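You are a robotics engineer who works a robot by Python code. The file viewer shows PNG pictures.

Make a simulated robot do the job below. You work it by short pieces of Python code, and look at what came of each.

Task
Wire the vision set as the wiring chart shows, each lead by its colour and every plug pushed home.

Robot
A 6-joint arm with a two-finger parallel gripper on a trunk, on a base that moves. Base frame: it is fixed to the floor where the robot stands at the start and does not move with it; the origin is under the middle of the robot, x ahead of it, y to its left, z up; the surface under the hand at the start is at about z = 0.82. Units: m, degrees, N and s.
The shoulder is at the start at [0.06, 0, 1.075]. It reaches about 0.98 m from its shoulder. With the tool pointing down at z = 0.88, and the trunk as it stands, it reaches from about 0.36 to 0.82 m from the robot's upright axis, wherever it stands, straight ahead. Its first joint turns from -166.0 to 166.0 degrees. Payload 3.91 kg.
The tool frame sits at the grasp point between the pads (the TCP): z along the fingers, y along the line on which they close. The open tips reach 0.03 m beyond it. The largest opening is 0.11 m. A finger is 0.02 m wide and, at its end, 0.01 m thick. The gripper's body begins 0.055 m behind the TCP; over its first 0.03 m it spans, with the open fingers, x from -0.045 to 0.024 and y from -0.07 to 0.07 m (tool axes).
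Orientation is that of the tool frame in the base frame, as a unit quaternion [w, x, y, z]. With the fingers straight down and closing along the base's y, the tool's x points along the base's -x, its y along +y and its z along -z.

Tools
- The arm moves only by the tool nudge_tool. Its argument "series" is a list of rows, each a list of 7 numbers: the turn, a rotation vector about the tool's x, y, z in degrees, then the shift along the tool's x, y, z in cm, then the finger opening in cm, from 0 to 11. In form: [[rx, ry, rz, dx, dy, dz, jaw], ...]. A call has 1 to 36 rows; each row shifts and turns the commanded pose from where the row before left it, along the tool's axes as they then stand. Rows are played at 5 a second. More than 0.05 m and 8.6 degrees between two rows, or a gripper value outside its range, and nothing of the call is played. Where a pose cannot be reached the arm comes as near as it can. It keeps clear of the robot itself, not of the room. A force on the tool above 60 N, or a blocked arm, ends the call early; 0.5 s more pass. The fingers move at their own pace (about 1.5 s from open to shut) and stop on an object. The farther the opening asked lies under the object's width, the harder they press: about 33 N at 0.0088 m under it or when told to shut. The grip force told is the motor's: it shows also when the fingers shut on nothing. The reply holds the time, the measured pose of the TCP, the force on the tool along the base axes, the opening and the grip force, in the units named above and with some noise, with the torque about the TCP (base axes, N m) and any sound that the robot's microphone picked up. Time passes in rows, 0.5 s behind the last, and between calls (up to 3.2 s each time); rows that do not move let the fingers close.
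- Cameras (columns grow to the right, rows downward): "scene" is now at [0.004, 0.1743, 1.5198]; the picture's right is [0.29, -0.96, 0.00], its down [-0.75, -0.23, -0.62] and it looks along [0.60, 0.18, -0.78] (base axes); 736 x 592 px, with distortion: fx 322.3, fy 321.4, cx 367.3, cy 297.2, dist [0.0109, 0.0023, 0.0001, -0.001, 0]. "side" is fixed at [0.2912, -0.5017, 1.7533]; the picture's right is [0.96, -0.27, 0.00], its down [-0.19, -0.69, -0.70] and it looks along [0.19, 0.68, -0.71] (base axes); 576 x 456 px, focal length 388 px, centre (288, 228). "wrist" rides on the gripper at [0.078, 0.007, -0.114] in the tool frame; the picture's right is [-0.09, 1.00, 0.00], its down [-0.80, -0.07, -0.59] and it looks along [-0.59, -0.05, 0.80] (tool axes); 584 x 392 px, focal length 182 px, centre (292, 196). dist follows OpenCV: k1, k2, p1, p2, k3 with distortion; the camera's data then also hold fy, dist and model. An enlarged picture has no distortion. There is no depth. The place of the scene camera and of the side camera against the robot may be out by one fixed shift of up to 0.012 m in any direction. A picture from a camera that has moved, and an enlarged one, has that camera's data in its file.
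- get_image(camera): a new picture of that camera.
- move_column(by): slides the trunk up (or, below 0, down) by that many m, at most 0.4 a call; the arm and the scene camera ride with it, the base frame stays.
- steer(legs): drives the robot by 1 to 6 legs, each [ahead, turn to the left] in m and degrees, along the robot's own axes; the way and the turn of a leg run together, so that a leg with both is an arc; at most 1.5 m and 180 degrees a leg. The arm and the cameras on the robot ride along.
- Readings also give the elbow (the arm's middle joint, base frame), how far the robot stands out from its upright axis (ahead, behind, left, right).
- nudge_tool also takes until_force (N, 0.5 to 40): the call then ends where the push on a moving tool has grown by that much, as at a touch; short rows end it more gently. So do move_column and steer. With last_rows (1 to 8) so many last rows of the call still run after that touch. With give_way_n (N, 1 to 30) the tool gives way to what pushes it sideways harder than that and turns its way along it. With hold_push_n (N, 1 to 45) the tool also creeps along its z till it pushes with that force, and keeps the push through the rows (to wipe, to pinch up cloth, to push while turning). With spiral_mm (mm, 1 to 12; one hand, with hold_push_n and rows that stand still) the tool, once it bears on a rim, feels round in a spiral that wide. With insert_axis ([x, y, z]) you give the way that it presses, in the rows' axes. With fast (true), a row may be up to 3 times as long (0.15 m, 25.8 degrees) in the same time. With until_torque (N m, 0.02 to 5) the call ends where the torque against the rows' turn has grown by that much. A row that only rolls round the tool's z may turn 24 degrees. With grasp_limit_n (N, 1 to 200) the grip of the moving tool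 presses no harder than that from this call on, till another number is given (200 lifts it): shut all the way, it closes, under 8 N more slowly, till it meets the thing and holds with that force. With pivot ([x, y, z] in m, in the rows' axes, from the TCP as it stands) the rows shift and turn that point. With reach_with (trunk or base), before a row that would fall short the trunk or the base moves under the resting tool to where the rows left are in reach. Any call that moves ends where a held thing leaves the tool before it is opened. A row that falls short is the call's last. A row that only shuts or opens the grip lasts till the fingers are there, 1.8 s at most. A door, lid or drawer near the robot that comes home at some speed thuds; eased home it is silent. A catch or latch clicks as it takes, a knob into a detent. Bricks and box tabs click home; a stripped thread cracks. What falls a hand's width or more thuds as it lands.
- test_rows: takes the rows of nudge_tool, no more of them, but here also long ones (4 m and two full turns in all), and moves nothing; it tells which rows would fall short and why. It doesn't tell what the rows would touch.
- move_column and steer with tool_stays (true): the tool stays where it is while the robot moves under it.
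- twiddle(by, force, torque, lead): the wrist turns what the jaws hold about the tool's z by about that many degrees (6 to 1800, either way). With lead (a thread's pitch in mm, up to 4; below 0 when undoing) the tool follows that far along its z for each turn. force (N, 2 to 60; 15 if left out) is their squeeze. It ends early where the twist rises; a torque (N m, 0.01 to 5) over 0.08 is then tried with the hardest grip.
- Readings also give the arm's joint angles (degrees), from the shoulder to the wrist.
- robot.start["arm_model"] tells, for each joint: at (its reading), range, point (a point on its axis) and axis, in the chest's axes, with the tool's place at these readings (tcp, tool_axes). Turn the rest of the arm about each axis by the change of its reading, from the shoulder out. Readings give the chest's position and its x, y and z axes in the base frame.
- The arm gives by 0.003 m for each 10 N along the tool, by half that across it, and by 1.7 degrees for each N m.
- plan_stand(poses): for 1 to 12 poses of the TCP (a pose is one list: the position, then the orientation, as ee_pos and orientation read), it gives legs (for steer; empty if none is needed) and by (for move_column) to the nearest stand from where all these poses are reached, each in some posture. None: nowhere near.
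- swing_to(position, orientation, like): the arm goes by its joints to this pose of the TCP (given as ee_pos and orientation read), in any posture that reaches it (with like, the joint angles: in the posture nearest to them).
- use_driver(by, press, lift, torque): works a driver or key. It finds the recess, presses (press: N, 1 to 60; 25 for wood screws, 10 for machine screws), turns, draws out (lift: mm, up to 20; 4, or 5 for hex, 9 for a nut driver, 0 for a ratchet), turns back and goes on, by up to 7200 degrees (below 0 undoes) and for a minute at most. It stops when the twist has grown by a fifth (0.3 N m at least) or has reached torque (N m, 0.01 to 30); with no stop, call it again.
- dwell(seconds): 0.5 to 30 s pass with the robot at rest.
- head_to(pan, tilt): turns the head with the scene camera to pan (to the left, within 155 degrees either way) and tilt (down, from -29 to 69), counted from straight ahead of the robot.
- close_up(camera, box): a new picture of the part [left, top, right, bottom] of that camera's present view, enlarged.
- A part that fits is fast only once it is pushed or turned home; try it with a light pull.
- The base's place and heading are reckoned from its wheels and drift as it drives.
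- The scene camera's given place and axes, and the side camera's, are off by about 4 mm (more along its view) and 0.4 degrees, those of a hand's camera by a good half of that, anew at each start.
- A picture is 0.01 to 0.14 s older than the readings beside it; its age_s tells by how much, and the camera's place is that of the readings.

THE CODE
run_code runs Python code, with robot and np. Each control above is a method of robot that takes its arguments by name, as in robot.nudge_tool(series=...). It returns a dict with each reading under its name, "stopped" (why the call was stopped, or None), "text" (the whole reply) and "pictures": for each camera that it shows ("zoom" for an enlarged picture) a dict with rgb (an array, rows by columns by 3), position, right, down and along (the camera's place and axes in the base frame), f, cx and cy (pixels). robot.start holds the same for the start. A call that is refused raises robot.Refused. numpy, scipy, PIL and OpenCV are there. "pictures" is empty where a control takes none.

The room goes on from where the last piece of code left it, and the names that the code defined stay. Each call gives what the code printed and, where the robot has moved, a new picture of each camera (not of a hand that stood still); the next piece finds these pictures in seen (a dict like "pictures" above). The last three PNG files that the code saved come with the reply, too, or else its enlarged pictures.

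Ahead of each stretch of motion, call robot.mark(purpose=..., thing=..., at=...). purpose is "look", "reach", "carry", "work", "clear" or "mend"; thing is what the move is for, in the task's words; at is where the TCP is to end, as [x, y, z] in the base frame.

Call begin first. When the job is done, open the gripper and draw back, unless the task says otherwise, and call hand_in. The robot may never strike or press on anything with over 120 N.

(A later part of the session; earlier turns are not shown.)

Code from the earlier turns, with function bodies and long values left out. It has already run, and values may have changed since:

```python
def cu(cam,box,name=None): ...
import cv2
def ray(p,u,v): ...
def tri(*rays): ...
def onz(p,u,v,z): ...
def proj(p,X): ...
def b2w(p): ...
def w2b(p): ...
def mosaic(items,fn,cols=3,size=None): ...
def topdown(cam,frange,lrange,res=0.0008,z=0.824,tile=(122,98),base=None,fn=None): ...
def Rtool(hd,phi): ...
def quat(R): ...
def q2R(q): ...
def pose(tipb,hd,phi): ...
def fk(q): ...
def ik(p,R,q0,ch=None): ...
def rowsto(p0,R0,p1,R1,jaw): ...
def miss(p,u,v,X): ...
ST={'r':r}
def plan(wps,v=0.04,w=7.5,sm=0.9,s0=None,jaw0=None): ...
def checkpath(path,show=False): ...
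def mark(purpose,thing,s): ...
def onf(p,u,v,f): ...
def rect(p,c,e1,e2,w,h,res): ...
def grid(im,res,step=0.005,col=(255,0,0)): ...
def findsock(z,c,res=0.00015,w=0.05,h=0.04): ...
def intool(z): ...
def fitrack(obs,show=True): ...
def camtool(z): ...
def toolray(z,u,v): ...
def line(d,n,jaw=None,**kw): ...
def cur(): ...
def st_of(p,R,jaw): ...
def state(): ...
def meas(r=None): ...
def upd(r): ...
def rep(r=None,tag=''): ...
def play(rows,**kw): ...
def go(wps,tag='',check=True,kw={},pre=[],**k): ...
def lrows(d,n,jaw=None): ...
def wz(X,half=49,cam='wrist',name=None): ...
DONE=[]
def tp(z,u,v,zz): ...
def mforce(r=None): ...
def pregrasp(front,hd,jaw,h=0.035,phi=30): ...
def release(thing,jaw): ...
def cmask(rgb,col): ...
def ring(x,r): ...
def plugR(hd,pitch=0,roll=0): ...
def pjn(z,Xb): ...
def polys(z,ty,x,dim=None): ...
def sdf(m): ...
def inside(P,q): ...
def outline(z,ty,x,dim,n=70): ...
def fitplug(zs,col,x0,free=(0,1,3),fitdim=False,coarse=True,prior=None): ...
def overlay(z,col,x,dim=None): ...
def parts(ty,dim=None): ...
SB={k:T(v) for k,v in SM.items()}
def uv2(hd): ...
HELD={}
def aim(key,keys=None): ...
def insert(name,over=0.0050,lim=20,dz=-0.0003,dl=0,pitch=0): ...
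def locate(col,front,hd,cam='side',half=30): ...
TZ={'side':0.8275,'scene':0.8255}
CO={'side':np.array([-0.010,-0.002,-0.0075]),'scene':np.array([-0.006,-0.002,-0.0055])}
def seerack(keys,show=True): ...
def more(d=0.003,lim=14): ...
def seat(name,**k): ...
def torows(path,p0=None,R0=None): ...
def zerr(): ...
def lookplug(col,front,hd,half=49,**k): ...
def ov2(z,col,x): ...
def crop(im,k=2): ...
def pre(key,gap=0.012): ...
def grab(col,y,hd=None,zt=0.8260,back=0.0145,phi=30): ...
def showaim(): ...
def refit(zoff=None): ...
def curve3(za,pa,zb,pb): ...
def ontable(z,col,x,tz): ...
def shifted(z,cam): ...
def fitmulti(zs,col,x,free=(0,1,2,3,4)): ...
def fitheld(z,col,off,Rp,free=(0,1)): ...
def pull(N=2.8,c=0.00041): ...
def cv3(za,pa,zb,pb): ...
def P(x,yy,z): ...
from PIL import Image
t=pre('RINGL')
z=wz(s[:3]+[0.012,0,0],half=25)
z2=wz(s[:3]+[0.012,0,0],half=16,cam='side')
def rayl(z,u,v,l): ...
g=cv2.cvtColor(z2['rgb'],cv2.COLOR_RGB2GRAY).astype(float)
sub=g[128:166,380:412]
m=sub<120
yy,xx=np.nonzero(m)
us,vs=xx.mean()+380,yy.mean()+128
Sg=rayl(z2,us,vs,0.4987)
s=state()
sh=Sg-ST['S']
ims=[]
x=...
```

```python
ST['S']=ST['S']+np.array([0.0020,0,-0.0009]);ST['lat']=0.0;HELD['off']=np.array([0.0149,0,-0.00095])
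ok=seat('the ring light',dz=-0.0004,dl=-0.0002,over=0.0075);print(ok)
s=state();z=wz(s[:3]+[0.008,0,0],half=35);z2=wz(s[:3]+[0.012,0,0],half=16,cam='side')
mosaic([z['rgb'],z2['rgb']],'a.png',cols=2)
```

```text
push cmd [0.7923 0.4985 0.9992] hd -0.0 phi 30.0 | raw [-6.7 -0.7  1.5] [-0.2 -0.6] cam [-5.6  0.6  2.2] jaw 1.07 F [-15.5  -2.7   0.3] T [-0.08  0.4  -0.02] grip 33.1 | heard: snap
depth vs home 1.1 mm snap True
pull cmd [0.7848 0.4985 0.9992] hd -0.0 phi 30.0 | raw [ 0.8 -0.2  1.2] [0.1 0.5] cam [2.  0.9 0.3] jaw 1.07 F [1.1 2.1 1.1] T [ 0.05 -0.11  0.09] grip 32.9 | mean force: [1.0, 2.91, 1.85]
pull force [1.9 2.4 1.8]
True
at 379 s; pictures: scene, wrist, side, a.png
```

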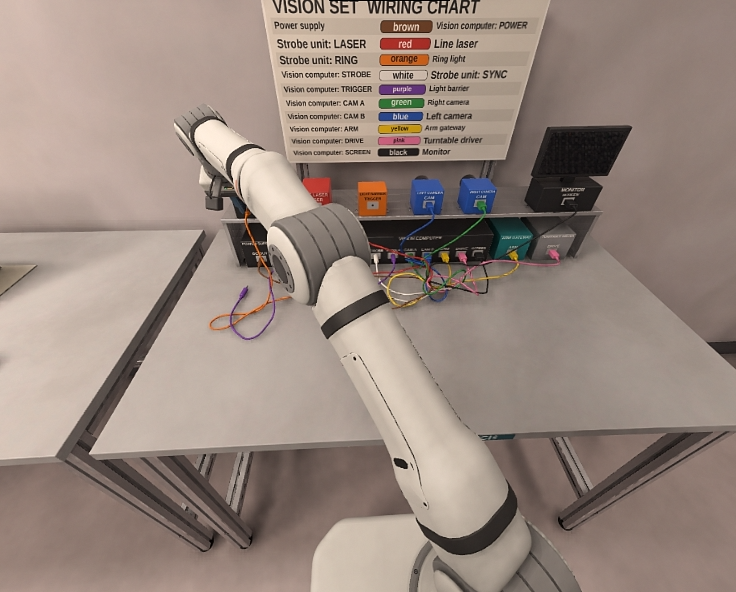

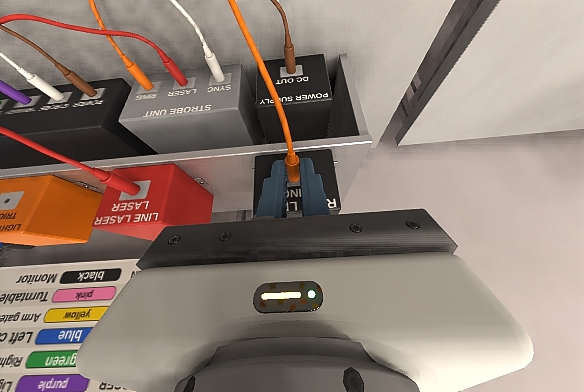

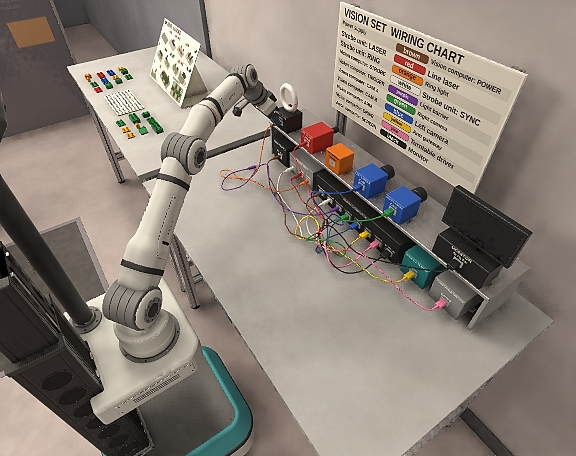

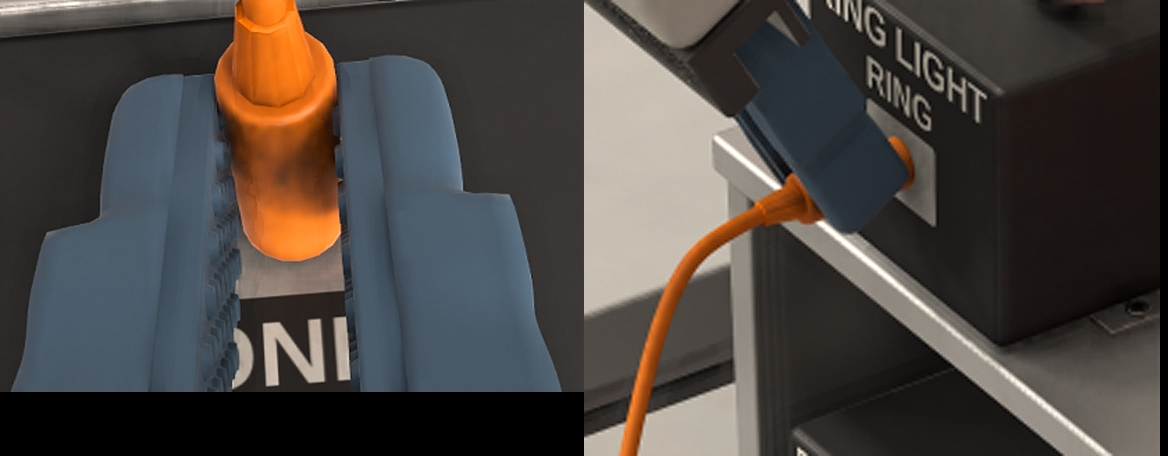

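```python
a=cu('scene',[195,250,315,350]);b=cu('side',[212,125,312,205])
mosaic([a['rgb'],b['rgb']],'a.png',cols=2)
Image.fromarray(topdown('scene',(0.45,0.85),(0.25,0.7),res=0.0005)).save('b.png')
Image.fromarray(topdown('side',(0.45,0.85),(0.1,0.7),res=0.0005)).save('c.png')
```

```text
at 379 s; pictures: a.png, b.png, c.png
```

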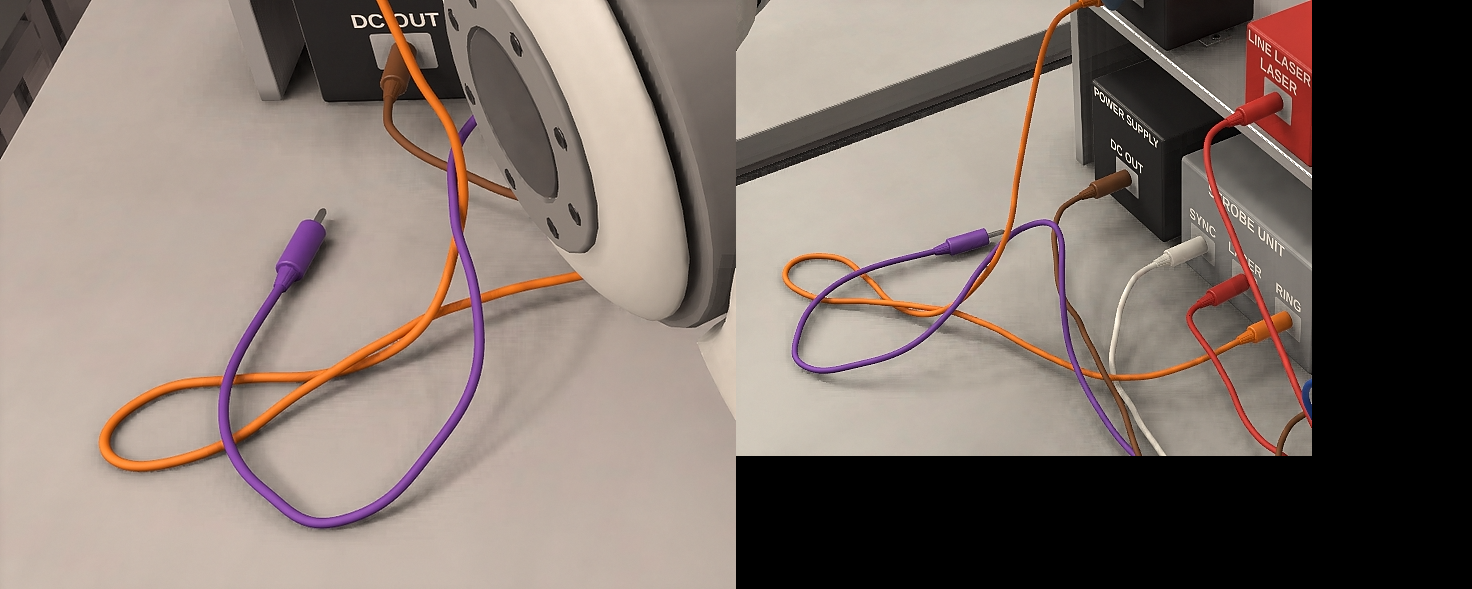

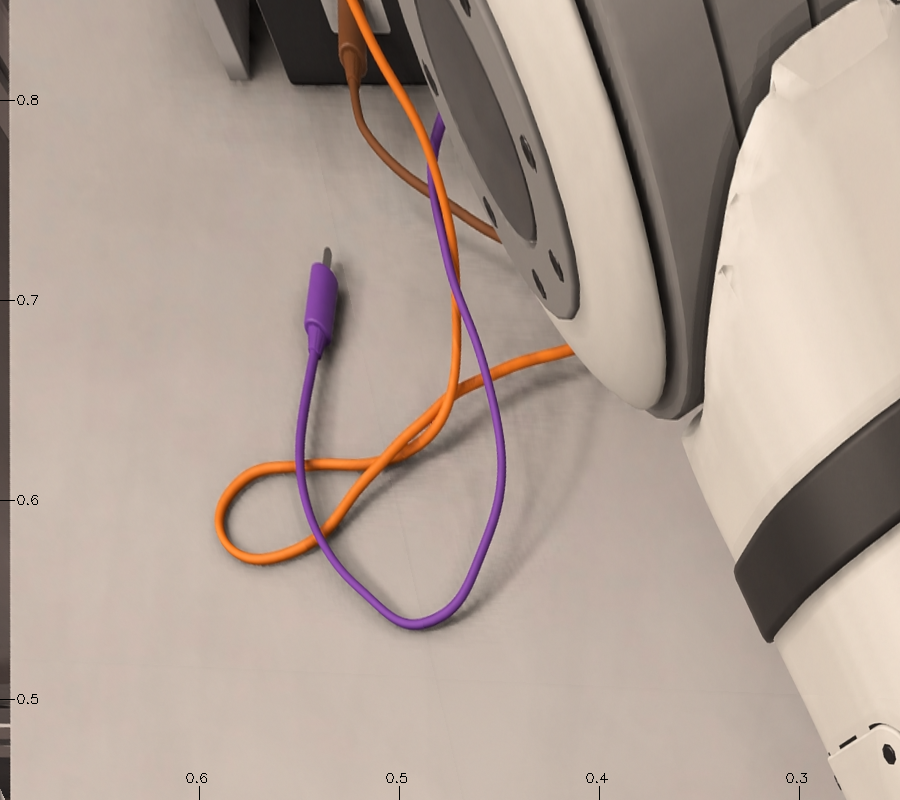

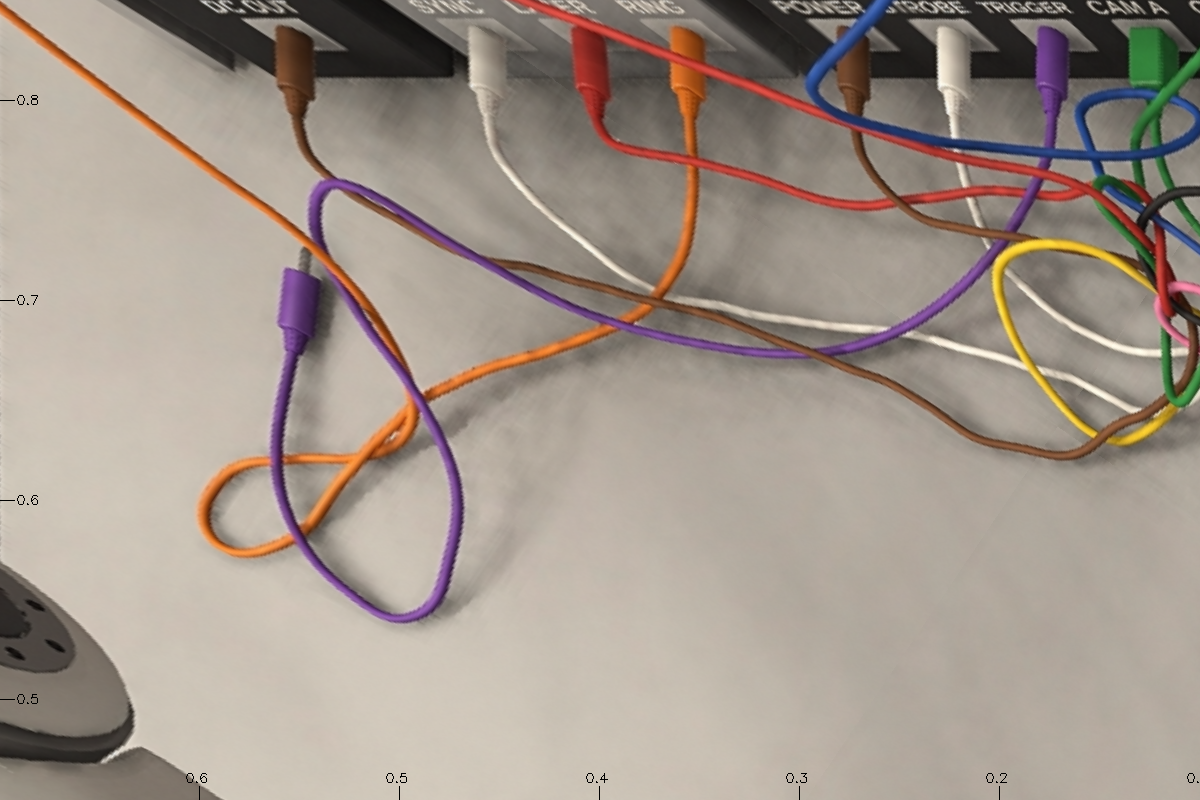

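```python
ya=locate('purple',(0.712,0.545),-5,'side');o1=ST['ov']
yb=locate('purple',(0.712,0.535),-5,'scene',half=20);o2=ST['ov']
mosaic([o1,o2],'a.png',cols=2)
print(CO,TZ)
```

```text
located purple [0.6963 0.5344 0.826 ] hd -7.1 e 0.36
located purple [0.6968 0.5316 0.826 ] hd -7.3 e 1.02
{'side': array([-0.01  , -0.002 , -0.0075]), 'scene': array([-0.006 , -0.002 , -0.0055]), 'none': array([0., 0., 0.])} {'side': 0.8275, 'scene': 0.8255}
at 379 s; pictures: a.png
```

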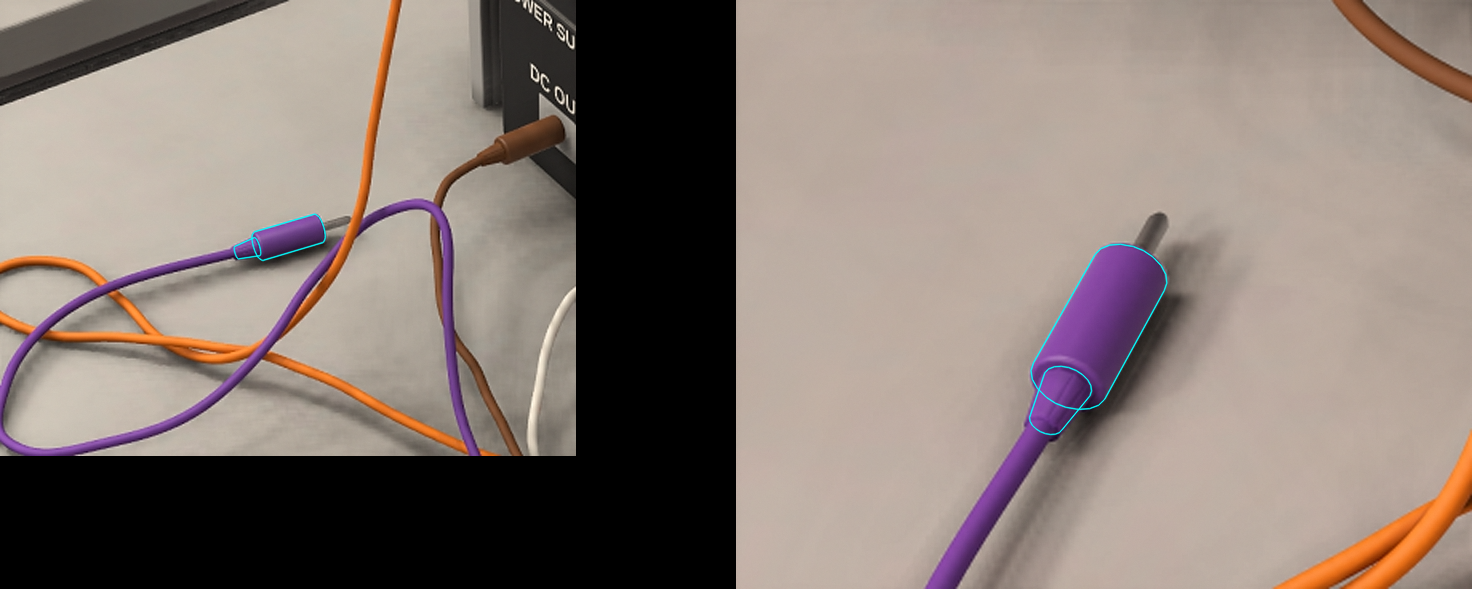

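```python
y=(ya+yb)/2
g=pregrasp(y,y[3],3.2)
w=release('orange plug',3.2)
mark('reach','purple plug',g)
r=go([w,[0.72,0.535,1.03,-3,30,3.2,0.035],[0.68,0.54,0.97,-6,30,3.2,0.04],[g[0]-0.004,g[1]+0.002,0.90,g[3],30,3.2,0.035],g+[0.02]],'to purple')
y=lookplug('purple',y,y[3])
mosaic([ST['z']['rgb'],ST['ov']],'a.png',cols=2)
```

```text
rows 12 ikerr 0.0 maxstep 8 min|q6| 49 max [43. 48.  0. 73. 31. 70. 68.]
to purple cmd [0.6846 0.5345 0.861 ] hd -7.2 phi 30.0 | raw [-2.4  0.5  1.5] [-0.1  0.1] cam [-0.2  1.4  1.8] jaw 3.16 F [-0.2  0.3  0.5] T [ 0.03 -0.   -0.02] grip 0.0 | 
plug purple [0.6992 0.5276 0.8244] hd -7.0 e 0.89
at 383 s; pictures: scene, wrist, side, a.png
```

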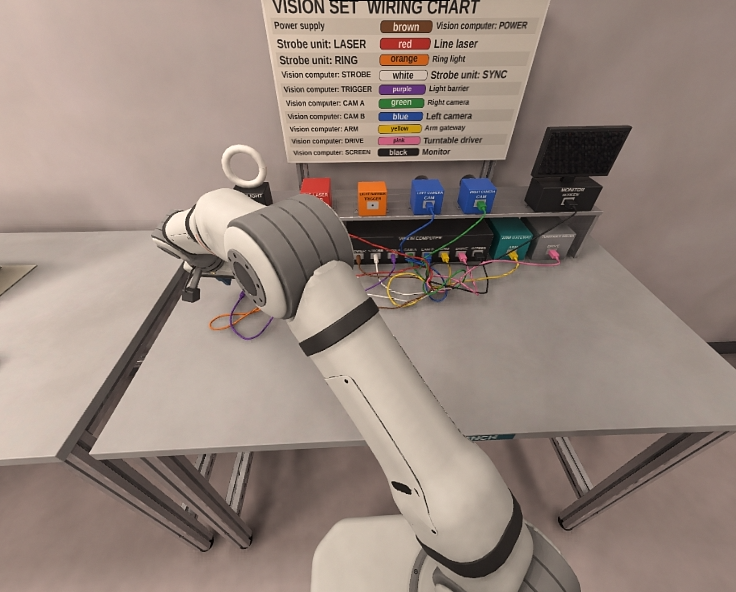

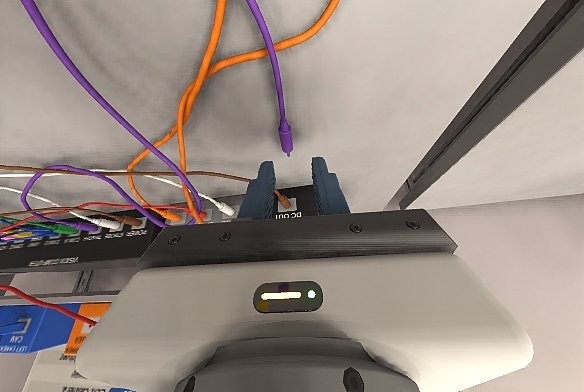

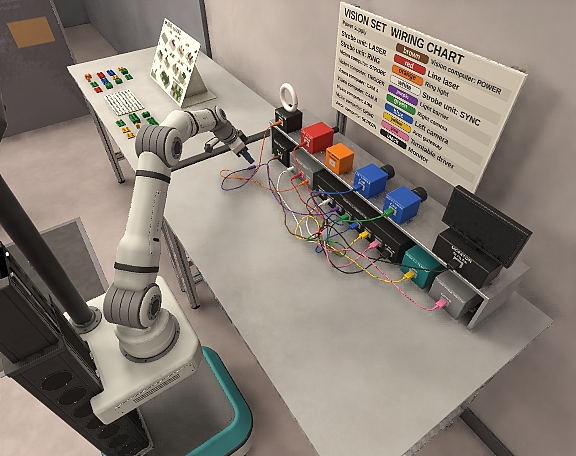

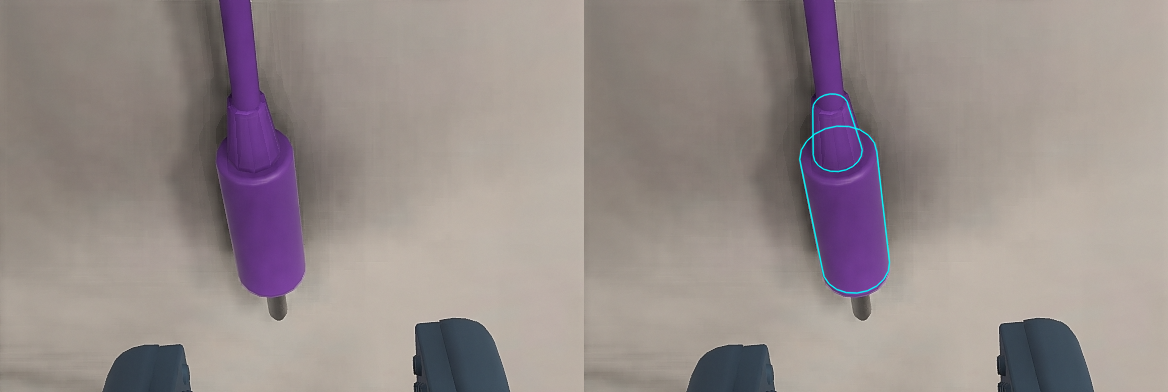

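```python
grab('purple',y,back=0.0145)
mosaic([HELD['z']['rgb'],HELD['ov']],'a.png',cols=2)
t=pre('BARRIER');print(t)
W=[[0.675,0.532,0.865,-7,30,0,0.025],[0.62,0.515,0.95,-10,30,0,0.035],[0.59,0.42,1.03,-15,30,0,0.035],[0.63,0.27,1.05,-10,30,0,0.035],[0.70,0.205,1.03,-2,30,0,0.03],[0.735,t[1],t[2]+0.003,0,30,0,0.022],t+[0.015]]
checkpath(plan(W))
a=cu('side',[262,120,382,215]);mosaic([cv2.resize(a['rgb'],None,fx=1.7,fy=1.7,interpolation=cv2.INTER_CUBIC)],'b.png',cols=1)
```

```text
down cmd [0.6848 0.5294 0.8244] hd -7.0 phi 30.0 | raw [-1.4  1.1  0.1] [-0.3  0.1] cam [0.5 3.  1.1] jaw 3.16 F [-0.3  0.   0.1] T [0.02 0.   0.02] grip 0.0 | 
grip cmd [0.6848 0.5294 0.8244] hd -7.0 phi 30.0 | raw [-1.2  1.3 -0.1] [-0.   0.1] cam [1.5 3.1 1. ] jaw 1.03 F [-0.5 -0.9  0.9] T [-0.03  0.02  0.01] grip 33.4 | mean force: [-0.07, -0.17, 0.32]
held [12.7  0.1  0.9] e 1.54 free z [11.8  0.2  1.7] e 1.06
[np.float64(0.7590912572304345), np.float64(0.19881046141210768), np.float64(1.0010999999999999), 0, np.float64(30.000000000000004), 0]
rows 22 ikerr 0.0 maxstep 7 min|q6| 44 max [46. 44.  0. 97. 33. 60. 71.]
at 385 s; pictures: scene, wrist, side, a.png, b.png
```

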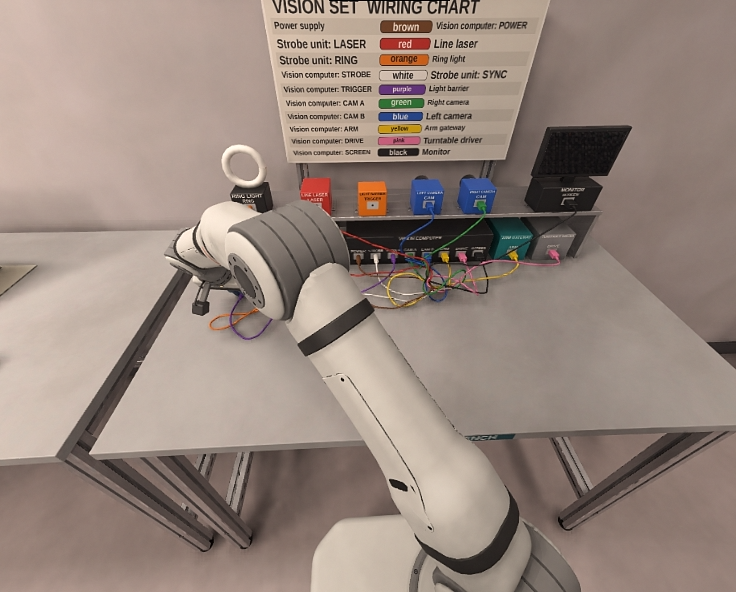

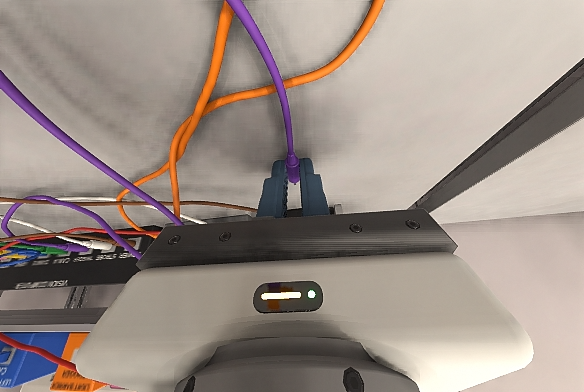

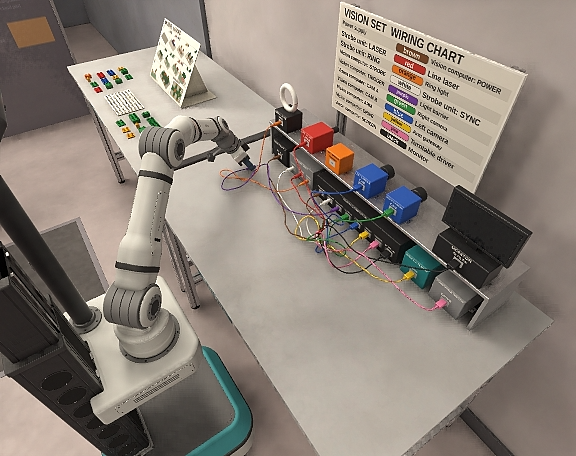

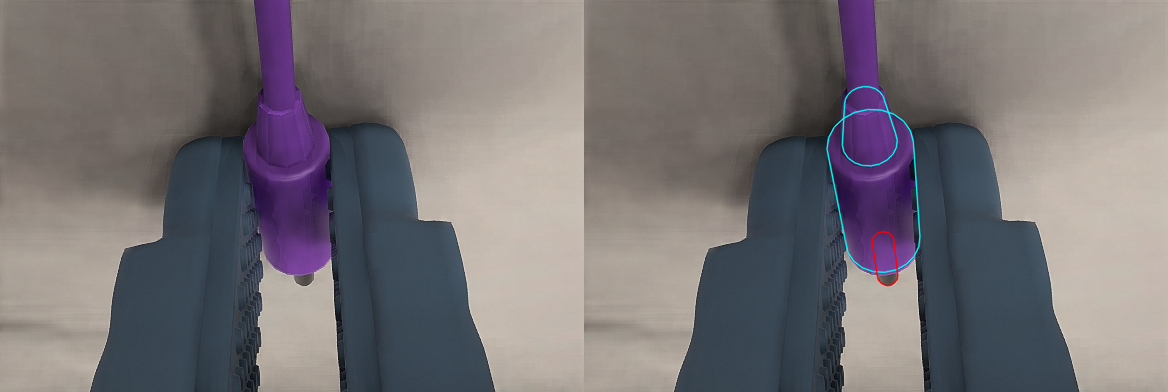

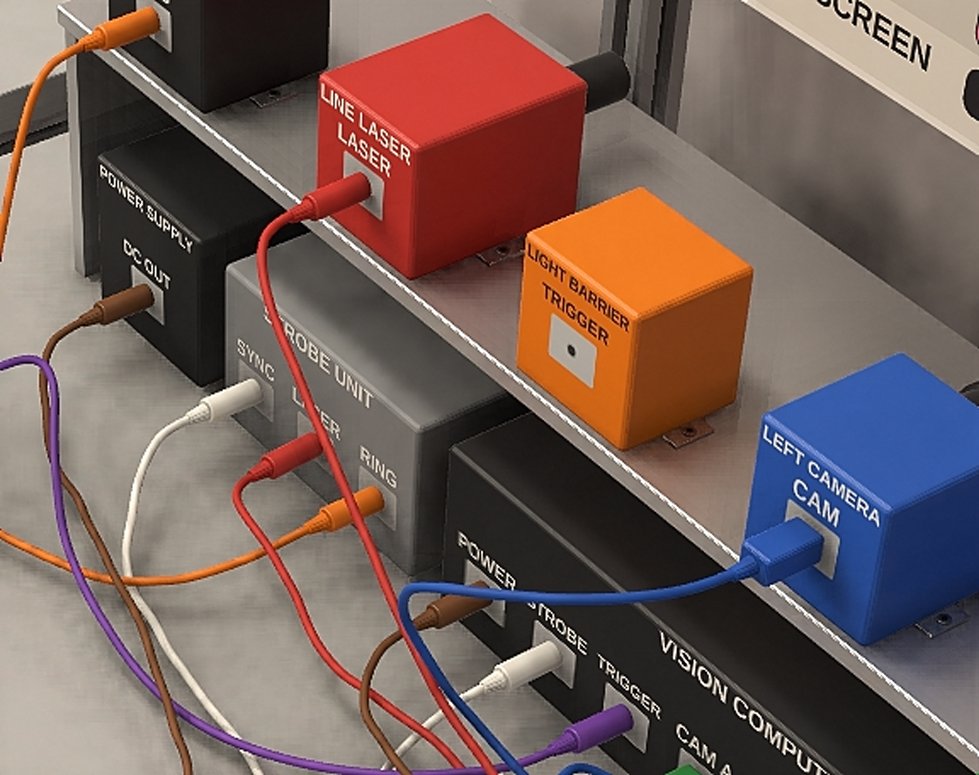

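```python
t=pre('BARRIER')
mark('carry','purple plug to the light barrier',t)
r=go([[0.675,0.532,0.862,-7,30,0,0.025],[0.625,0.515,0.94,-10,30,0,0.035],[0.605,0.42,1.005,-15,30,0,0.035],[0.655,0.28,1.02,-10,30,0,0.03]],'carry')
a=cu('side',[212,125,362,245]);mosaic([cv2.resize(a['rgb'],None,fx=1.7,fy=1.7,interpolation=cv2.INTER_CUBIC)],'b.png',cols=1)
```

```text
rows 15 ikerr 0.0 maxstep 5 min|q6| 45 max [45. 44.  0. 96. 33. 57. 71.]
carry cmd [0.655 0.28  1.02 ] hd -10.0 phi 30.0 | raw [-1.6 -1.2  1.2] [-0.2  0. ] cam [ 0.1 -0.1  2.5] jaw 1.03 F [ 0.2  0.8 -0.2] T [ 0.03 -0.01 -0.02] grip 32.9 |
at 389 s; pictures: scene, wrist, side, b.png
```

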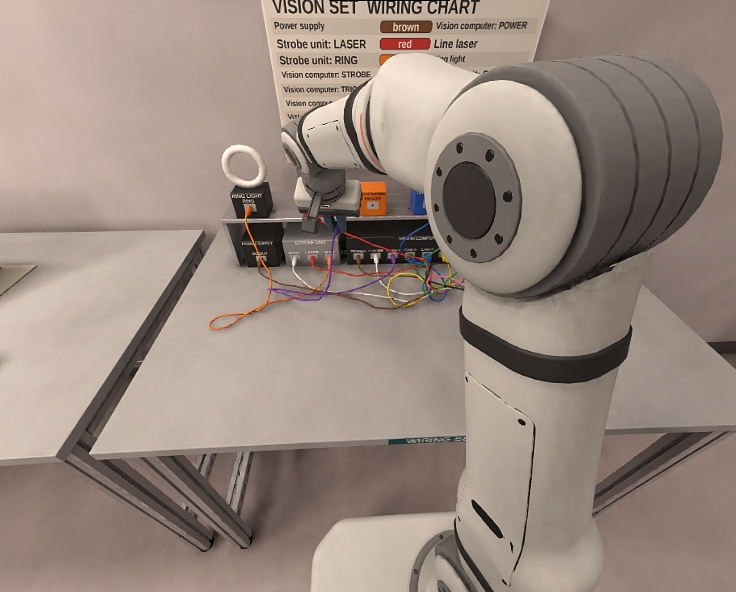

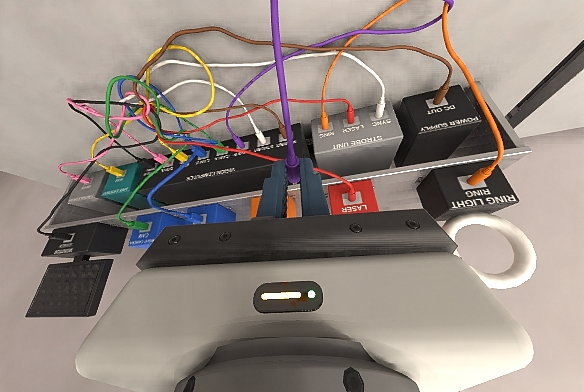

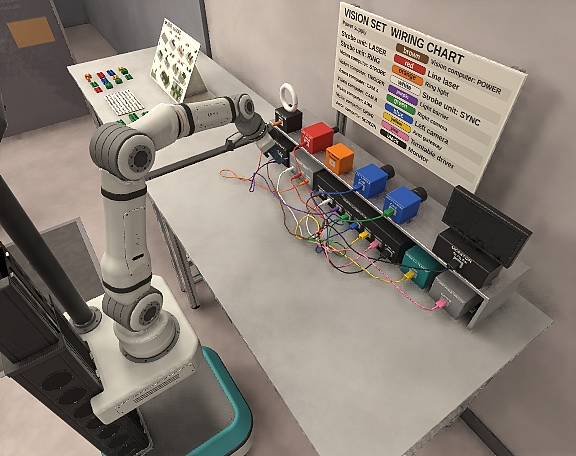

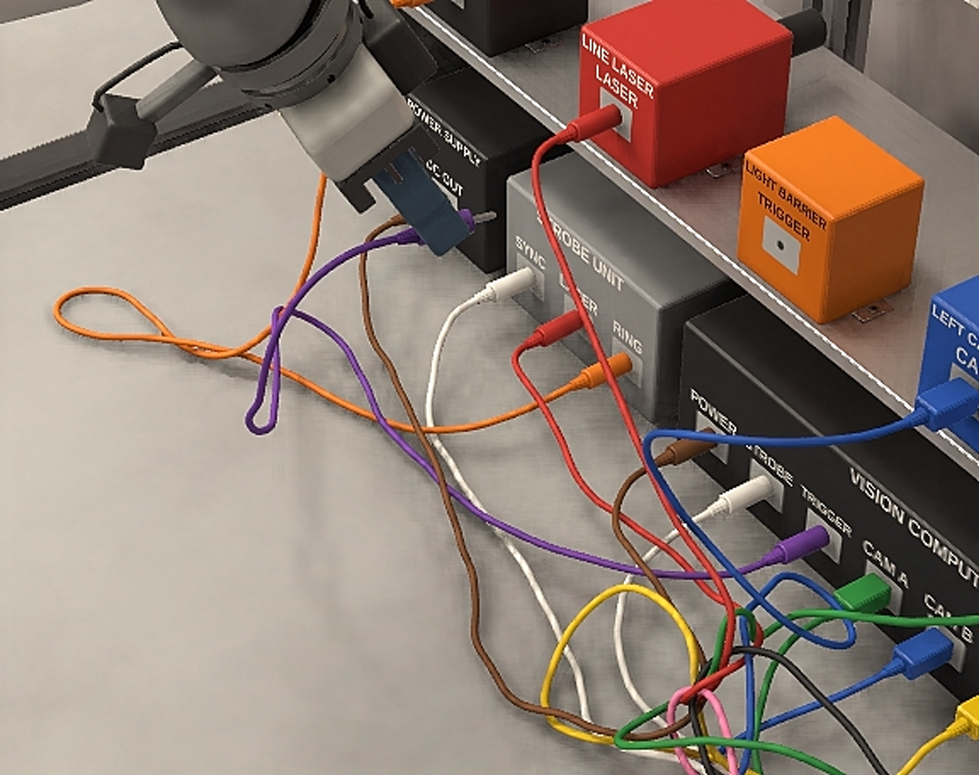

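```python
t=pre('BARRIER')
mark('carry','purple plug to the light barrier',t)
r=go([[0.70,0.21,1.01,-2,30,0,0.03],[0.735,t[1],t[2]+0.001,0,30,0,0.022],t+[0.015]],'carry')
aim('BARRIER');showaim()
s=state();z2=wz(s[:3]+[0.012,0,0],half=18,cam='side')
Image.fromarray(cv2.resize(z2['rgb'],None,fx=2.5,fy=2.5,interpolation=cv2.INTER_CUBIC)).save('b.png')
```

```text
rows 9 ikerr 0.0 maxstep 8 min|q6| 43 max [23. 22.  0. 96. 21. 48. 44.]
carry cmd [0.7591 0.1988 1.0011] hd -0.0 phi 30.0 | raw [-0.7 -1.8  0.2] [-0.2  0.4] cam [1.1 0.3 2.3] jaw 1.03 F [ 0.6  0.1 -0.5] T [-0.01 -0.01 -0.01] grip 32.5 | 
seen ['BARRIER']
socket BARRIER [0.7977 0.1995 1.0003] shift [-0.1  0.7 -1.7] yaw 0.00 roll -0.00 res 0.3
plug slip [ 0.9 -0.   0. ] pitch 1.6 e 2.04
at 391 s; pictures: scene, wrist, side, a.png, b.png
```

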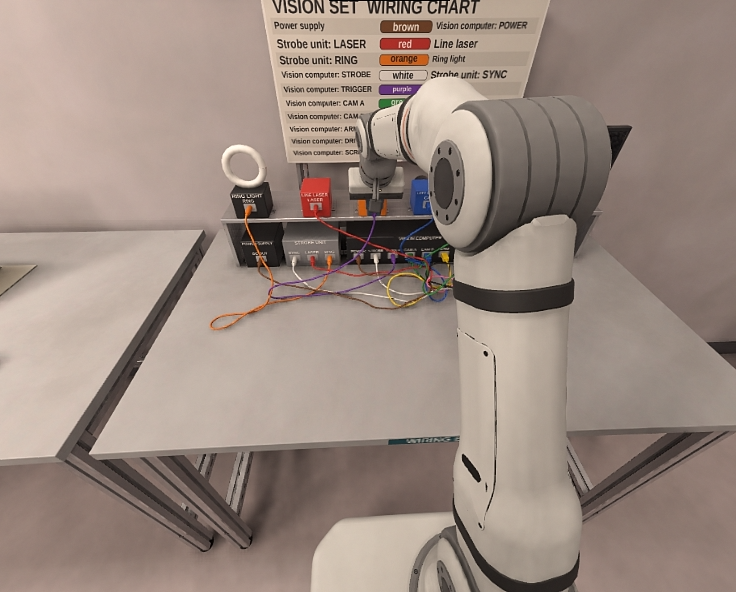

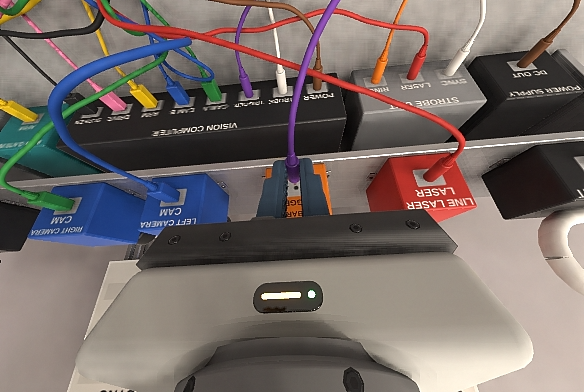

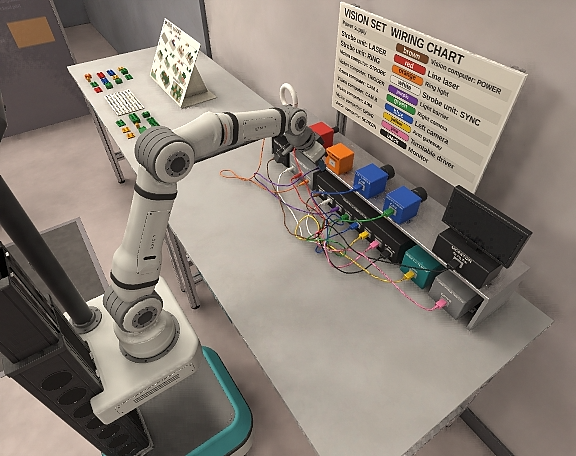

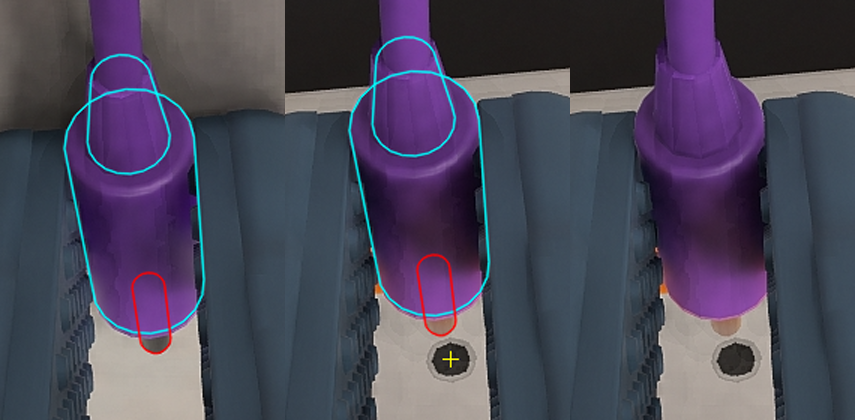

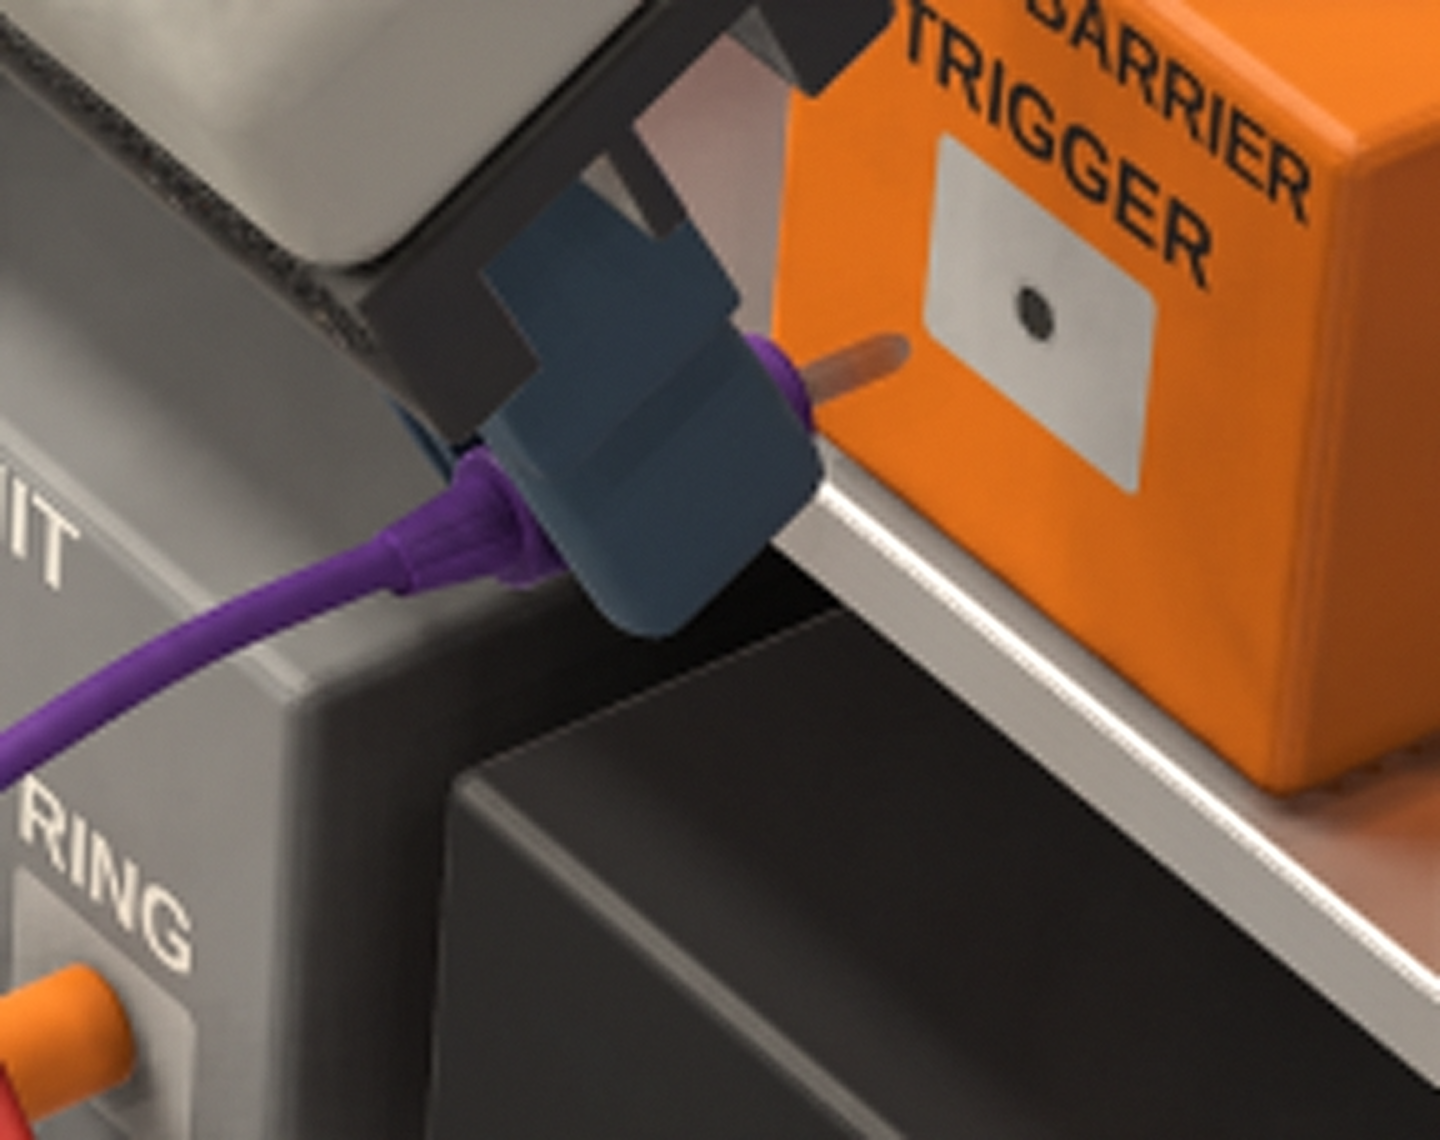

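```python
def px(u,v): return (u+0.5)/2.5-0.5,(v+0.5)/2.5-0.5
Sg=rayl(z2,*px(1035,313.5),0.1995);print(Sg)
for n,(u,v) in dict(tip=(893,350),boot=(400,562)).items(): print(n,(rayl(z2,*px(u,v),0.1995-0.0006)-Sg)*1e3)
s=state();print('wrist says tip end',(s[:3]+HELD['off']+[0.014,0,0]-ST['S'])*1e3)
z=wz(s[:3]+[0.027,0,0],half=18);Image.fromarray(cv2.resize(z['rgb'],None,fx=2,fy=2,interpolation=cv2.INTER_CUBIC)).save('a.png');zW=z
print(proj(z,b2w(ST['S']))*2,proj(z,b2w(s[:3]+HELD['off']+[0.0123,0,0]))*2)
```

```text
[0.8046 0.1995 1.013 ]
tip [-15.4544  -0.6      3.0227]
boot [-65.3088  -0.6      2.6925]
wrist says tip end [-11.932   -0.5989   1.6788]
[622.0077 513.3249] [582.6752 376.0406]
at 391 s; pictures: a.png
```

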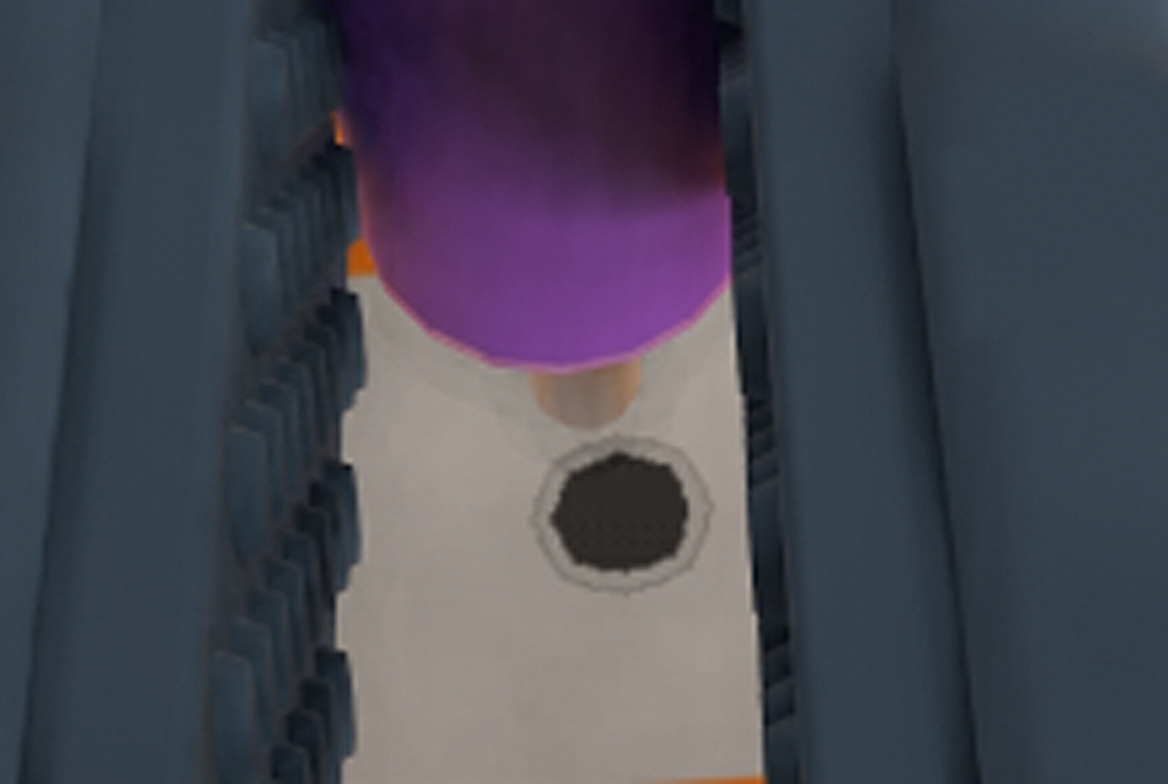

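```python
ST['S']=ST['S']+np.array([0.0014,0,-0.0006]);ST['lat']=0.0001
ok=seat('the light barrier',dz=-0.0003,dl=-0.0001,over=0.0075);print(ok)
s=state();z=wz(s[:3]+[0.008,0,0],half=35);z2=wz(s[:3]+[0.012,0,0],half=18,cam='side')
mosaic([z['rgb'],z2['rgb']],'a.png',cols=2)
```

```text
push cmd [0.7939 0.1993 0.9985] hd -0.0 phi 30.0 | raw [-7.1 -0.8  1.6] [-0.4 -0.6] cam [-6.5 -0.5  1.2] jaw 1.03 F [-15.3  -2.8   0. ] T [ 0.01  0.37 -0.04] grip 33.2 | heard: snap
depth vs home 0.6 mm snap True
pull cmd [0.7865 0.1993 0.9985] hd -0.0 phi 30.0 | raw [ 0.3 -1.8  1. ] [-0.3  0.5] cam [ 2.2 -1.1  1.2] jaw 1.03 F [ 1.8 -4.3  1.2] T [-0.09 -0.12 -0.1 ] grip 33.2 | mean force: [2.67, -3.33, 0.2]
pull force [ 1.5 -4.   0.2]
pull force [ 4.7 -3.1  1.2]
True
at 397 s; pictures: scene, wrist, side, a.png
```

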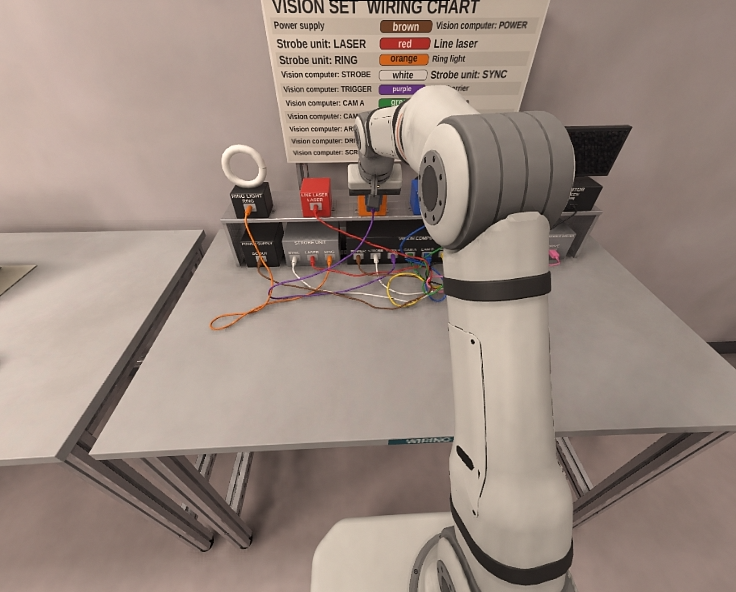

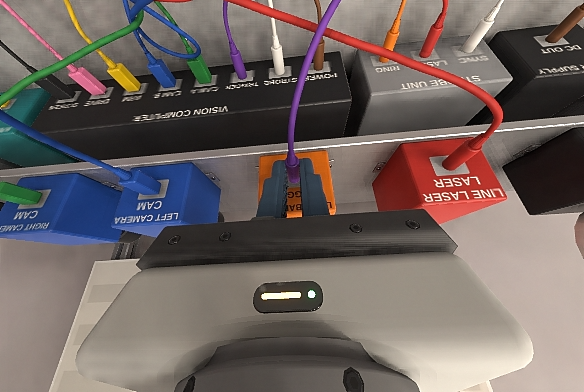

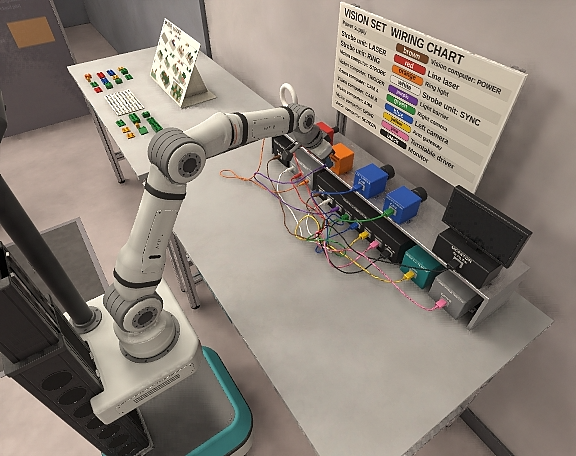

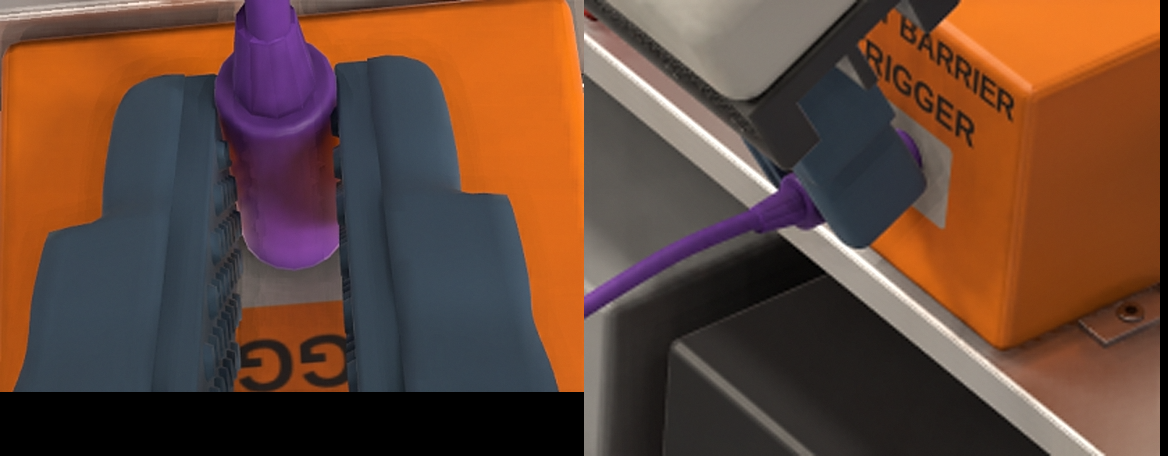

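```python
s=state();e=[0.57,0.17,1.06,0,30,4.0]
mark('clear','purple plug',e)
play(lrows((0,0,0),1,3.2))
r=go([[s[0]-0.02,s[1],s[2]+0.03,0,30,3.2,0.02],[0.68,0.185,1.06,0,30,4.0,0.04],e+[0.035]],'clear')
print(DONE,len(DONE))
order=['RINGL','LASERL','BARRIER','LCAM','RCAM','MON','PSU','SYNC','S_LASER','S_RING','POWER','STROBE','TRIG','CAMA','CAMB','ARM','DRIVE','SCREEN','GATE','TURN']
ims=[]
for k in order:
    z=wz(SB[k]+np.array([0.0,0,0.016]),half=16,cam='side');im=np.ascontiguousarray(z['rgb'][:,60:516]);cv2.putText(im,k,(5,445),0,0.9,(0,255,255),2);ims.append(im)
mosaic(ims[:8],'a.png',cols=4);mosaic(ims[8:16],'b.png',cols=4);mosaic(ims[16:],'c.png',cols=4)
```

```text
rows 10 ikerr 0.0 maxstep 5 min|q6| 46 max [ 11.  26.   0. 110.   8.  48.  15.]
clear cmd [0.57 0.17 1.06] hd -0.0 phi 30.0 | raw [ 1.7 -0.7  0.2] [-0.3  0.3] cam [ 1.1 -0.2  0.9] jaw 4.04 F [ 0.4 -0.  -0.3] T [-0.02 -0.03  0.01] grip 0.0 | 
['SCREEN', 'DRIVE', 'CAMB', 'TURN', 'MON', 'CAMA', 'STROBE', 'SYNC', 'ARM', 'S_RING', 'GATE', 'RCAM', 'S_LASER', 'TRIG', 'POWER', 'LCAM', 'LASERL', 'PSU', 'RINGL', 'BARRIER'] 20
at 401 s; pictures: scene, wrist, side, a.png, b.png, c.png
```

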